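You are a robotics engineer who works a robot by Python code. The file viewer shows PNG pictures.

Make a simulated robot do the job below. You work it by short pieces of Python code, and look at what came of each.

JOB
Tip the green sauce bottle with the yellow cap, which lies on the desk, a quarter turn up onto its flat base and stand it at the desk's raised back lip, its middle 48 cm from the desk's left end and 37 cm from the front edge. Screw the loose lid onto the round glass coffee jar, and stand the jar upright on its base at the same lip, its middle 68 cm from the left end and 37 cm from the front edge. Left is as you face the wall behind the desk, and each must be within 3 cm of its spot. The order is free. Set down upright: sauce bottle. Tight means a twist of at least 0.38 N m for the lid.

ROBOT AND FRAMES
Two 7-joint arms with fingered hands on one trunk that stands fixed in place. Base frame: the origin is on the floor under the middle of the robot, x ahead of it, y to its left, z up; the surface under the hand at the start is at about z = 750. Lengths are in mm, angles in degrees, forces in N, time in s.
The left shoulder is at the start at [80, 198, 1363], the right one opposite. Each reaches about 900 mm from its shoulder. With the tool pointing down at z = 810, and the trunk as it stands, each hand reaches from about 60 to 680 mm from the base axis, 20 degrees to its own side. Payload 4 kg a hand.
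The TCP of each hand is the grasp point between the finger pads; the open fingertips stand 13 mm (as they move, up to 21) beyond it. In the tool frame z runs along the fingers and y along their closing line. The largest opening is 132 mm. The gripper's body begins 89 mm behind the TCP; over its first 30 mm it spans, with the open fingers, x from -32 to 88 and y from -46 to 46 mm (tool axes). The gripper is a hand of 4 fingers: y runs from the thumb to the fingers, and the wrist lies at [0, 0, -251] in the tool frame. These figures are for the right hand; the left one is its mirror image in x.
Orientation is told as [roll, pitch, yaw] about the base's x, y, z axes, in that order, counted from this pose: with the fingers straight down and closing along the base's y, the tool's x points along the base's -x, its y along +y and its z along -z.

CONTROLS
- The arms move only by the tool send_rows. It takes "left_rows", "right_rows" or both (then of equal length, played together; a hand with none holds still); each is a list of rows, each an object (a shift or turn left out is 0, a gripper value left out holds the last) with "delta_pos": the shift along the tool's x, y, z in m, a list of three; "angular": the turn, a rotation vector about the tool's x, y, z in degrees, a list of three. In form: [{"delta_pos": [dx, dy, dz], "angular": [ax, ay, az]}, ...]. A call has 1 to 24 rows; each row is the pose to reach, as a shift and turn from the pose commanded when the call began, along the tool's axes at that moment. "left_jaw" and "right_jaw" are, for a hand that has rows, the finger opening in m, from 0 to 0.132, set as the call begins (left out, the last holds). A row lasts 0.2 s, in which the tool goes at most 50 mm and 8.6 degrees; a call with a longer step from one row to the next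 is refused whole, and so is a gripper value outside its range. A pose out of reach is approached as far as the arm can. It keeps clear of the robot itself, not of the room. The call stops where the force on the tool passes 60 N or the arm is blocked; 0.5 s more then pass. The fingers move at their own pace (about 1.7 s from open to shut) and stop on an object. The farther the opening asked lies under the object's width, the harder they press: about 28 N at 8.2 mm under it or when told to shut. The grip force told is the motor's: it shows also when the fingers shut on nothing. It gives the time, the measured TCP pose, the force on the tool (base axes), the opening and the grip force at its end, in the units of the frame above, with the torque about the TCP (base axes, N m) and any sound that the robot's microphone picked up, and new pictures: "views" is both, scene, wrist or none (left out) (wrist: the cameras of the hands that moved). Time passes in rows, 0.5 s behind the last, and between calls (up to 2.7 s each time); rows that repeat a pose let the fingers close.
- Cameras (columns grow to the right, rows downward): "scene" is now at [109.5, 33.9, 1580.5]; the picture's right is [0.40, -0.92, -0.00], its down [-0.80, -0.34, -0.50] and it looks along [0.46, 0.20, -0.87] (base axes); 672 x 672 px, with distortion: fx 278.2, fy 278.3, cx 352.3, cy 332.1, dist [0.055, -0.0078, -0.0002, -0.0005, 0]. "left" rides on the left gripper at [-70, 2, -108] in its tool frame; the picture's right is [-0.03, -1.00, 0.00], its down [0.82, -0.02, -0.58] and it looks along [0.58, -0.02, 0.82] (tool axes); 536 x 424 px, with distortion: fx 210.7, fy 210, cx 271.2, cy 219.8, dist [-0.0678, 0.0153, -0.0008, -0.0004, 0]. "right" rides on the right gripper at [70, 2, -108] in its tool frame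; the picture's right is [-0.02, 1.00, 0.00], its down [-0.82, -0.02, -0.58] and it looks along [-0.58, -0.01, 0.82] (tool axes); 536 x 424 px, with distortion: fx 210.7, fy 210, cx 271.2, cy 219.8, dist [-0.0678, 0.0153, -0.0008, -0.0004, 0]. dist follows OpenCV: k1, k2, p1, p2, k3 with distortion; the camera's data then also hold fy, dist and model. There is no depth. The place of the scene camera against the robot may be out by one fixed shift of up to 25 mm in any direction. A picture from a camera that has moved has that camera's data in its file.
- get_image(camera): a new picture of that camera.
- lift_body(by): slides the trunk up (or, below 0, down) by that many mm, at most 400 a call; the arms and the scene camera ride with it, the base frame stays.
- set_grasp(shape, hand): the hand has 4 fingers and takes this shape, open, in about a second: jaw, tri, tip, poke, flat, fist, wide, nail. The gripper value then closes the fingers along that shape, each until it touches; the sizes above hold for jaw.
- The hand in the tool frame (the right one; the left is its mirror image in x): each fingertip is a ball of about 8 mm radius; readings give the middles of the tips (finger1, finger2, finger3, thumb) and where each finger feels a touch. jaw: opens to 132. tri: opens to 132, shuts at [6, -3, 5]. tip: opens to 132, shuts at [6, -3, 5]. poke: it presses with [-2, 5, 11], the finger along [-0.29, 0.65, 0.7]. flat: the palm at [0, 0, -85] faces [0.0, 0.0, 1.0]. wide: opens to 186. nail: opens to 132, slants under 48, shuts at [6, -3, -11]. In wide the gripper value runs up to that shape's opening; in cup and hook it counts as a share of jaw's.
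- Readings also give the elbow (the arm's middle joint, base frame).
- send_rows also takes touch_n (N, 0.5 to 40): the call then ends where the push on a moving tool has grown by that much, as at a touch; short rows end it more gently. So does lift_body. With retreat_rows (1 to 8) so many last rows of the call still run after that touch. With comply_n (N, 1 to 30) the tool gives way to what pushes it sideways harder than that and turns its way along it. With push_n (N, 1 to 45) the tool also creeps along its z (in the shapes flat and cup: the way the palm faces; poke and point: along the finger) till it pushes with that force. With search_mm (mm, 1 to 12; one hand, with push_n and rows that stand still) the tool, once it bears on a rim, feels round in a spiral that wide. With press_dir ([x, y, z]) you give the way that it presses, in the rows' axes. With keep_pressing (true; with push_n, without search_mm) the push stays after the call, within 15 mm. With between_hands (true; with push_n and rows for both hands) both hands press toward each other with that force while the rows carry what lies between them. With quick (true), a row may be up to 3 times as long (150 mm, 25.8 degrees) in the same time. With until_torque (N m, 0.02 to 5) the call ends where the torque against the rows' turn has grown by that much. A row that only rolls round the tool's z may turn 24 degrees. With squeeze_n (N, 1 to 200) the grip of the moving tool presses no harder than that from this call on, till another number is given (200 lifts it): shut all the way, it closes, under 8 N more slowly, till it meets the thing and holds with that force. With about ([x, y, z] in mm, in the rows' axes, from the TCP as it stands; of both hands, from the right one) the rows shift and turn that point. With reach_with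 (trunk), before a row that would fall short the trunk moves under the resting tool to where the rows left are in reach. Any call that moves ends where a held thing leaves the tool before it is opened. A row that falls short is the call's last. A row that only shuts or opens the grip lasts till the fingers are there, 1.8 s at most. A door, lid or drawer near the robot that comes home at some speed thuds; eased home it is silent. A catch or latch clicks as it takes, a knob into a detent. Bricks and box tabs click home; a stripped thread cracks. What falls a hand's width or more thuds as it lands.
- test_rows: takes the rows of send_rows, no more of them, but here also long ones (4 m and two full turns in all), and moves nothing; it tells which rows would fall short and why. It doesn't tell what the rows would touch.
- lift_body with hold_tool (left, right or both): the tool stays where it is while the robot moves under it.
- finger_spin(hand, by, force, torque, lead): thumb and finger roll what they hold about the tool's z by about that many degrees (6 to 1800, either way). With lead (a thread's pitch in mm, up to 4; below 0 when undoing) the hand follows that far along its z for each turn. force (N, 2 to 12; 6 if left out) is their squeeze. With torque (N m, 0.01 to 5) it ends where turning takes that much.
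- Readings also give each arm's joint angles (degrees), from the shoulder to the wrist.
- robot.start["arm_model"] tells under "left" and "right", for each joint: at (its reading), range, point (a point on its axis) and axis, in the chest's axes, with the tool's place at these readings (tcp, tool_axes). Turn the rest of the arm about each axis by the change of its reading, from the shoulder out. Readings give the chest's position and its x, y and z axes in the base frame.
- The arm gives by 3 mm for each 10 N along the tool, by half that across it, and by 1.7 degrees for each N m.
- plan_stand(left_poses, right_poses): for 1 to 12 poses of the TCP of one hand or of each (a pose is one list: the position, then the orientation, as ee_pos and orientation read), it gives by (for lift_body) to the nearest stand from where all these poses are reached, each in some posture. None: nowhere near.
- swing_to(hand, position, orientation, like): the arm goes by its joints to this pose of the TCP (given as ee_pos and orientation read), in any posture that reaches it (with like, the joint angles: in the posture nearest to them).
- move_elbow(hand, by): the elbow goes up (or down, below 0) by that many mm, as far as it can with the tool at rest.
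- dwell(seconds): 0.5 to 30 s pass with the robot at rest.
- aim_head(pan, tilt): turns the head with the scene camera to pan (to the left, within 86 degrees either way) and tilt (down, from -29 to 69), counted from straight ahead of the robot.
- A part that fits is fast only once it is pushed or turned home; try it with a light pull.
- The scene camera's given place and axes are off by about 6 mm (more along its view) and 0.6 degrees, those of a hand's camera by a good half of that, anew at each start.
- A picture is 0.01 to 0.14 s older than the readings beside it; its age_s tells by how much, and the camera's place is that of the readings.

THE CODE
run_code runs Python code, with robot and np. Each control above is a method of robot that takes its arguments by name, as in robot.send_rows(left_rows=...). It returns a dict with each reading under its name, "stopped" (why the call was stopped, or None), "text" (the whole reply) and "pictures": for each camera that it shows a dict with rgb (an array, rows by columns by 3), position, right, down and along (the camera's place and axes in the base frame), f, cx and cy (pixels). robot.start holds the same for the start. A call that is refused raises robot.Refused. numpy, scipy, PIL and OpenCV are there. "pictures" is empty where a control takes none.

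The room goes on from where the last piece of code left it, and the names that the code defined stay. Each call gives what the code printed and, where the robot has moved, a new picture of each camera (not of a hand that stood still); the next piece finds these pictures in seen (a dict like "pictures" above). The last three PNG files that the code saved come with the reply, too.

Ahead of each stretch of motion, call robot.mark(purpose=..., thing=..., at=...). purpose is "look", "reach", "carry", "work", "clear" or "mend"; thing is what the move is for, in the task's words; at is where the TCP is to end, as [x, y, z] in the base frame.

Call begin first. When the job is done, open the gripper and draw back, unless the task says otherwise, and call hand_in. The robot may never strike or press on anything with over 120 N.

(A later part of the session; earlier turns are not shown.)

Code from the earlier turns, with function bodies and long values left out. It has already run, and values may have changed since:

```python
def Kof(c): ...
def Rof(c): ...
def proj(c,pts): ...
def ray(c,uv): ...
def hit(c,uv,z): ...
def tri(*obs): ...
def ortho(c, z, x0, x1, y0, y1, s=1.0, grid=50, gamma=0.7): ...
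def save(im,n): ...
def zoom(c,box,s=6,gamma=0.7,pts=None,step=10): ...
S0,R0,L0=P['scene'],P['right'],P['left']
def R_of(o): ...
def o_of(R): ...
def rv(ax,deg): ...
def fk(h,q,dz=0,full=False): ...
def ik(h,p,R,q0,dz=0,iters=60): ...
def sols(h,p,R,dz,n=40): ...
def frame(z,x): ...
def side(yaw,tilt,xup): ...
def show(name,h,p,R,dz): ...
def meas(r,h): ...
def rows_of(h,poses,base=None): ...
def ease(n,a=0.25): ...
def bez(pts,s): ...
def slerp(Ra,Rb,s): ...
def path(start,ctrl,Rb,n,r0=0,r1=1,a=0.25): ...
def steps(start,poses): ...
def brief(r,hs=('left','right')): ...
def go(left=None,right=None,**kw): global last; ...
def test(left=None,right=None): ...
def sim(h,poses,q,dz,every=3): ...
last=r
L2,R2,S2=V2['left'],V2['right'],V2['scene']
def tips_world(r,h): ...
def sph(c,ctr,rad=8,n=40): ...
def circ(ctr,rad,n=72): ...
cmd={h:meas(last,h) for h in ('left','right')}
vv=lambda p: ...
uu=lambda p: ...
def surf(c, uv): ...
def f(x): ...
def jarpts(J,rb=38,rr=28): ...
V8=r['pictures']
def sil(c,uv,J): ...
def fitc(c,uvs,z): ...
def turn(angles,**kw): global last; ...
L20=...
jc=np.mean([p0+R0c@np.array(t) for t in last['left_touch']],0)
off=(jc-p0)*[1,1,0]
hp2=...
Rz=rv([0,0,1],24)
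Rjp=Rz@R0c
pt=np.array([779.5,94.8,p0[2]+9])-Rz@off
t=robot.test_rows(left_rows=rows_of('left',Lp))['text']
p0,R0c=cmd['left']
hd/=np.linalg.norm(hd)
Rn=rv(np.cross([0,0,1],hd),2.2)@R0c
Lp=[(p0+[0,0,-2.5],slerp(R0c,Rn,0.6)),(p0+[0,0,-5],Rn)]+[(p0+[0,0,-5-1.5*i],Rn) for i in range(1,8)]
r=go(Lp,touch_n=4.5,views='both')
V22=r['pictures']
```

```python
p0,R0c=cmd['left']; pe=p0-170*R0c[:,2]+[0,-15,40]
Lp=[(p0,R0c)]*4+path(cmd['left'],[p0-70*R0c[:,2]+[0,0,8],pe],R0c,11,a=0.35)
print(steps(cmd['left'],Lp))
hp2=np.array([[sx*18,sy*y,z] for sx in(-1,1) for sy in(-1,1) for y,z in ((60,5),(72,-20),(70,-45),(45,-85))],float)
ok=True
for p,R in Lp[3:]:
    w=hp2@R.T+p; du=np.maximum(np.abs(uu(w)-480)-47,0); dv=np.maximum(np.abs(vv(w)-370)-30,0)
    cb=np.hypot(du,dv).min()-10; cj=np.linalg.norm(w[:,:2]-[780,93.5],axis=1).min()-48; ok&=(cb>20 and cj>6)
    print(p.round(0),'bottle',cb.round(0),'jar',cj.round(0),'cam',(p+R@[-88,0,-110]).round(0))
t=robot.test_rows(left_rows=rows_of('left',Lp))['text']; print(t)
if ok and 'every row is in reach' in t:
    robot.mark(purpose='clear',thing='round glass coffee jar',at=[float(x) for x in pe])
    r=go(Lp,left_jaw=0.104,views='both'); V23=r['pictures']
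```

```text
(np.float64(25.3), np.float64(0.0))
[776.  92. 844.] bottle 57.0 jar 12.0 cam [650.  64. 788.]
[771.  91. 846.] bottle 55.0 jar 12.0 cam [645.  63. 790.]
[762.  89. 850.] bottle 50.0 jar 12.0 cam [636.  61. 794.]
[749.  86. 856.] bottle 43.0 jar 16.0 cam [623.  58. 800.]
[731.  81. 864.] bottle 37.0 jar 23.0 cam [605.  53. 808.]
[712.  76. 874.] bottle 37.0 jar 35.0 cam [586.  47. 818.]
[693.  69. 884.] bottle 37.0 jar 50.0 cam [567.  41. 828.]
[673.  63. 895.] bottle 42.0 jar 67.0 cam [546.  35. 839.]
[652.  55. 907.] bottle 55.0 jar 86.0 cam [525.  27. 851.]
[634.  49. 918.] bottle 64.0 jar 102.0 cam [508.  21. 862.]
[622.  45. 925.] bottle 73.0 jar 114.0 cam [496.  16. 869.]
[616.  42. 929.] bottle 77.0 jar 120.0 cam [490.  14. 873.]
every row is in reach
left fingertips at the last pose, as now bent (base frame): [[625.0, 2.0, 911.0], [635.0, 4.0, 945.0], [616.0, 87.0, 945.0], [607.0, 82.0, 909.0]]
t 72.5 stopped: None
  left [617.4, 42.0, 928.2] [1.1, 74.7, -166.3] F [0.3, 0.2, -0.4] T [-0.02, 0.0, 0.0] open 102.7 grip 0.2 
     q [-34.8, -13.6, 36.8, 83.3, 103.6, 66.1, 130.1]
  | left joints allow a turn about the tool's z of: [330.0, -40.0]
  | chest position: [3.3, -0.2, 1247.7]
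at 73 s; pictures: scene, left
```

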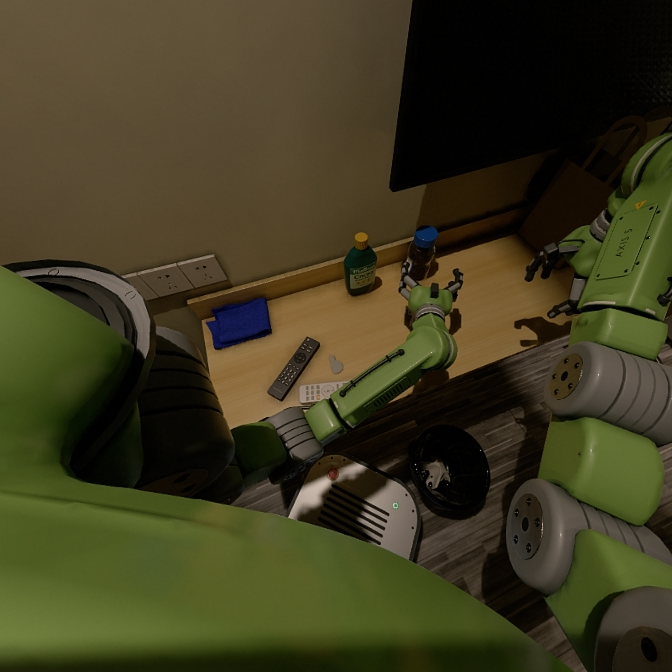

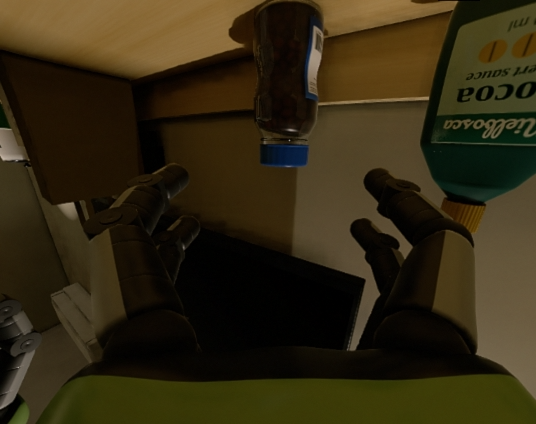

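```python
S,L=V23['scene'],V23['left']
save(np.hstack([zoom(S,(335,215,455,305),6,0.6),zoom(L,(230,0,350,180),3,0.5)]),'a.png')
def blob(c,box,f):
    u0,v0,u1,v1=box; im=c['rgb'][v0:v1,u0:u1].astype(int); m=f(im[...,0],im[...,1],im[...,2]); y,x=np.nonzero(m); return (x.mean()+u0,y.mean()+v0)
blue=lambda r,g,b:(b>r+25)&(b>g); yel=lambda r,g,b:(r>95)&(b<0.25*r)&(g>0.55*r)
a=blob(S,(410,220,445,255),blue); b=blob(L,(250,141,315,172),blue)
pj_,res=tri((S,a),(L,b)); print('lid',pj_,res,'u,v',uu(pj_),vv(pj_))
a=blob(S,(350,228,372,250),yel); print(a)
pb_,res=tri((S,a),(L,(464,213))); print('cap',pb_,res,'u,v',uu(pb_),vv(pb_))
A=ortho(S0,750,150,900,-200,650,0.85,100); B=ortho(S,750,150,900,-200,650,0.85,100)
save(np.hstack([A,B]),'b.png')
Rr_=robot.get_image(camera='right')['pictures']['right']; save(Rr_['rgb'],'c.png')
```

```text
lid [777.84  98.23 906.01] [4.6 4.6] u,v 676.4247280659571 371.2766188506391
(np.float64(361.0235294117647), np.float64(236.95294117647057))
cap [645.91 245.67 952.48] [8.1 8.1] u,v 478.8833828131403 382.2480737139151
at 73 s; pictures: a.png, b.png, c.png
```

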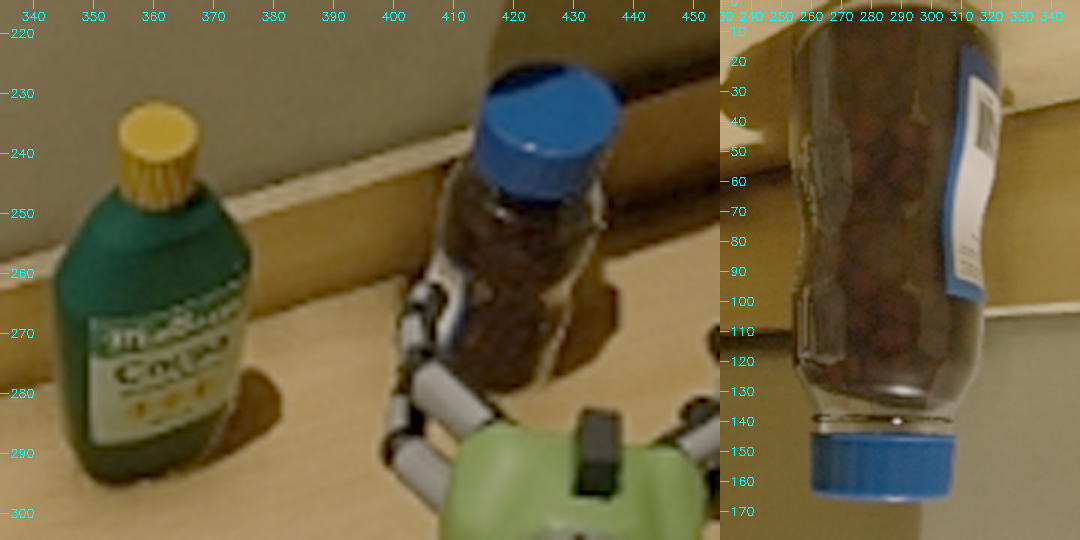

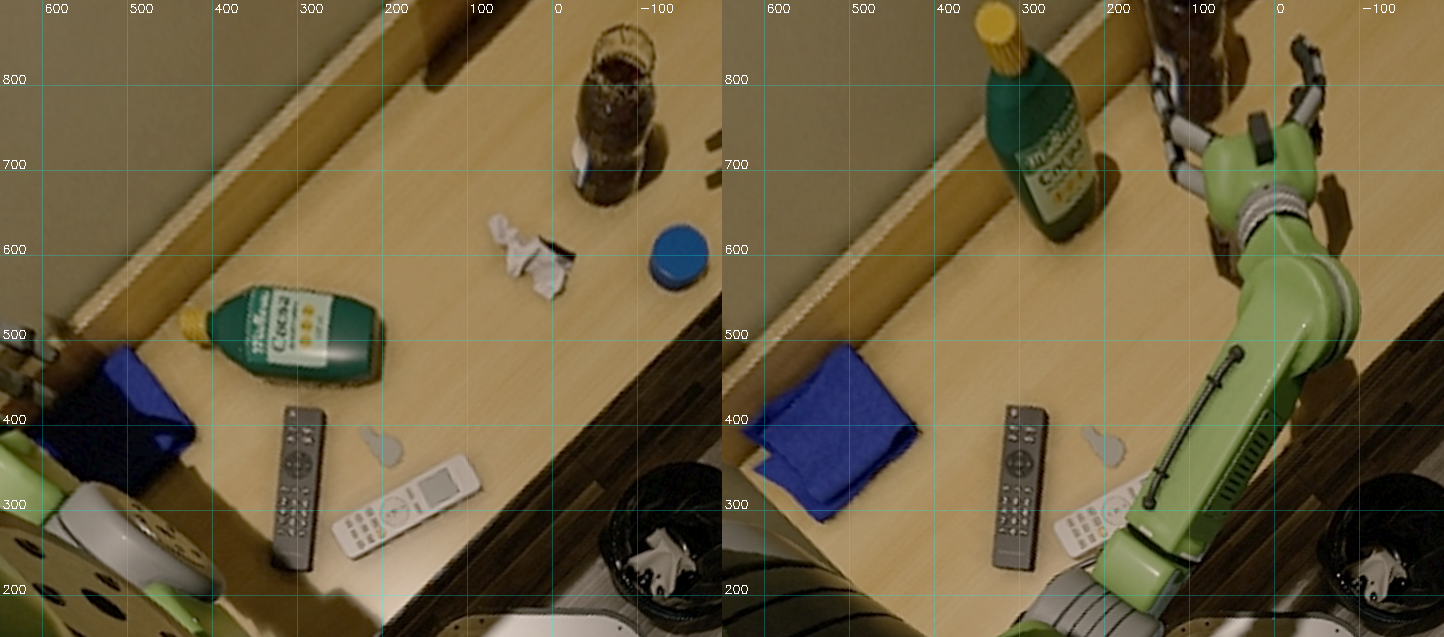

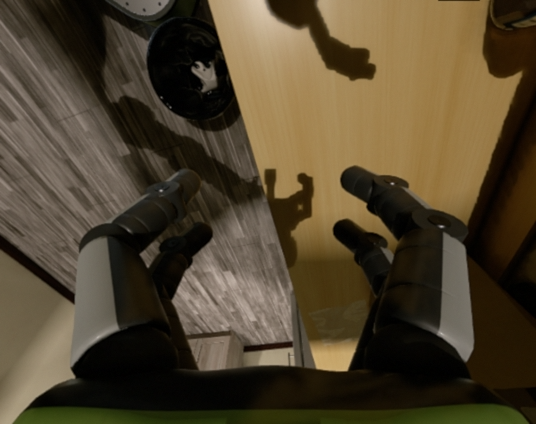

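```python
for c in (V8['scene'],S):
    a=blob(c,(350,225,372,243),yel)
q=hit(S,(360.8,236.5),968); print('bottle cap',q,uu(q),vv(q))
save(np.hstack([ortho(c,755,500,700,-80,120,2.4,50,0.45) for c in (S2,V22['scene'],S)]),'a.png')
```

```text
bottle cap [640.46 237.76 968.  ] 480.62075771551906 372.80561638869983
at 73 s; pictures: a.png
```

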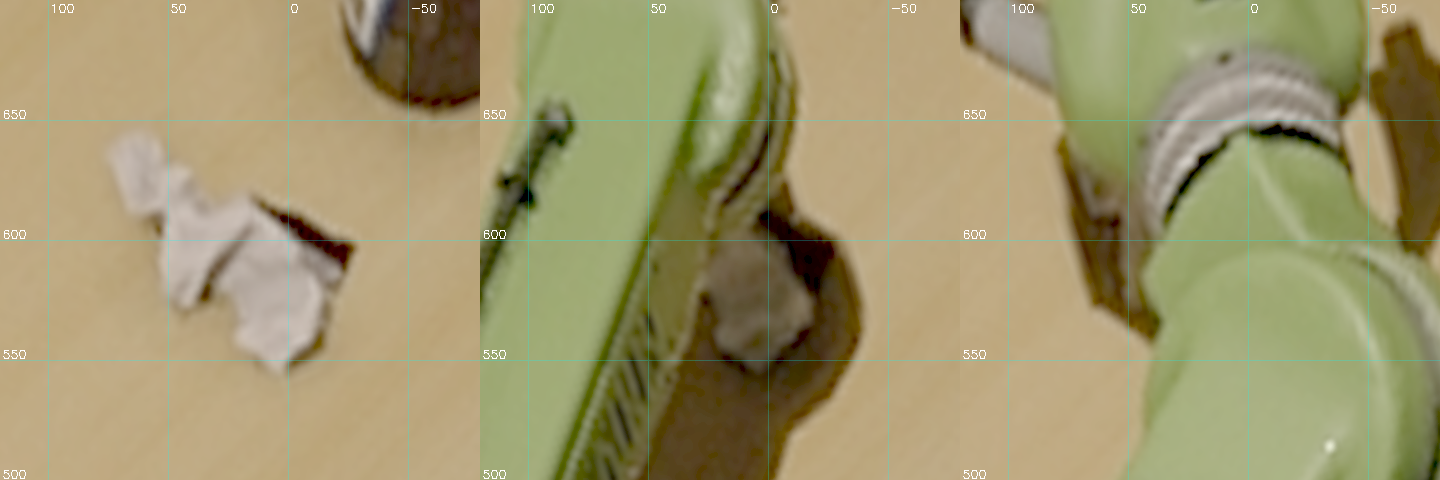

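Request:
hand_in()

```text
Handed in.
```

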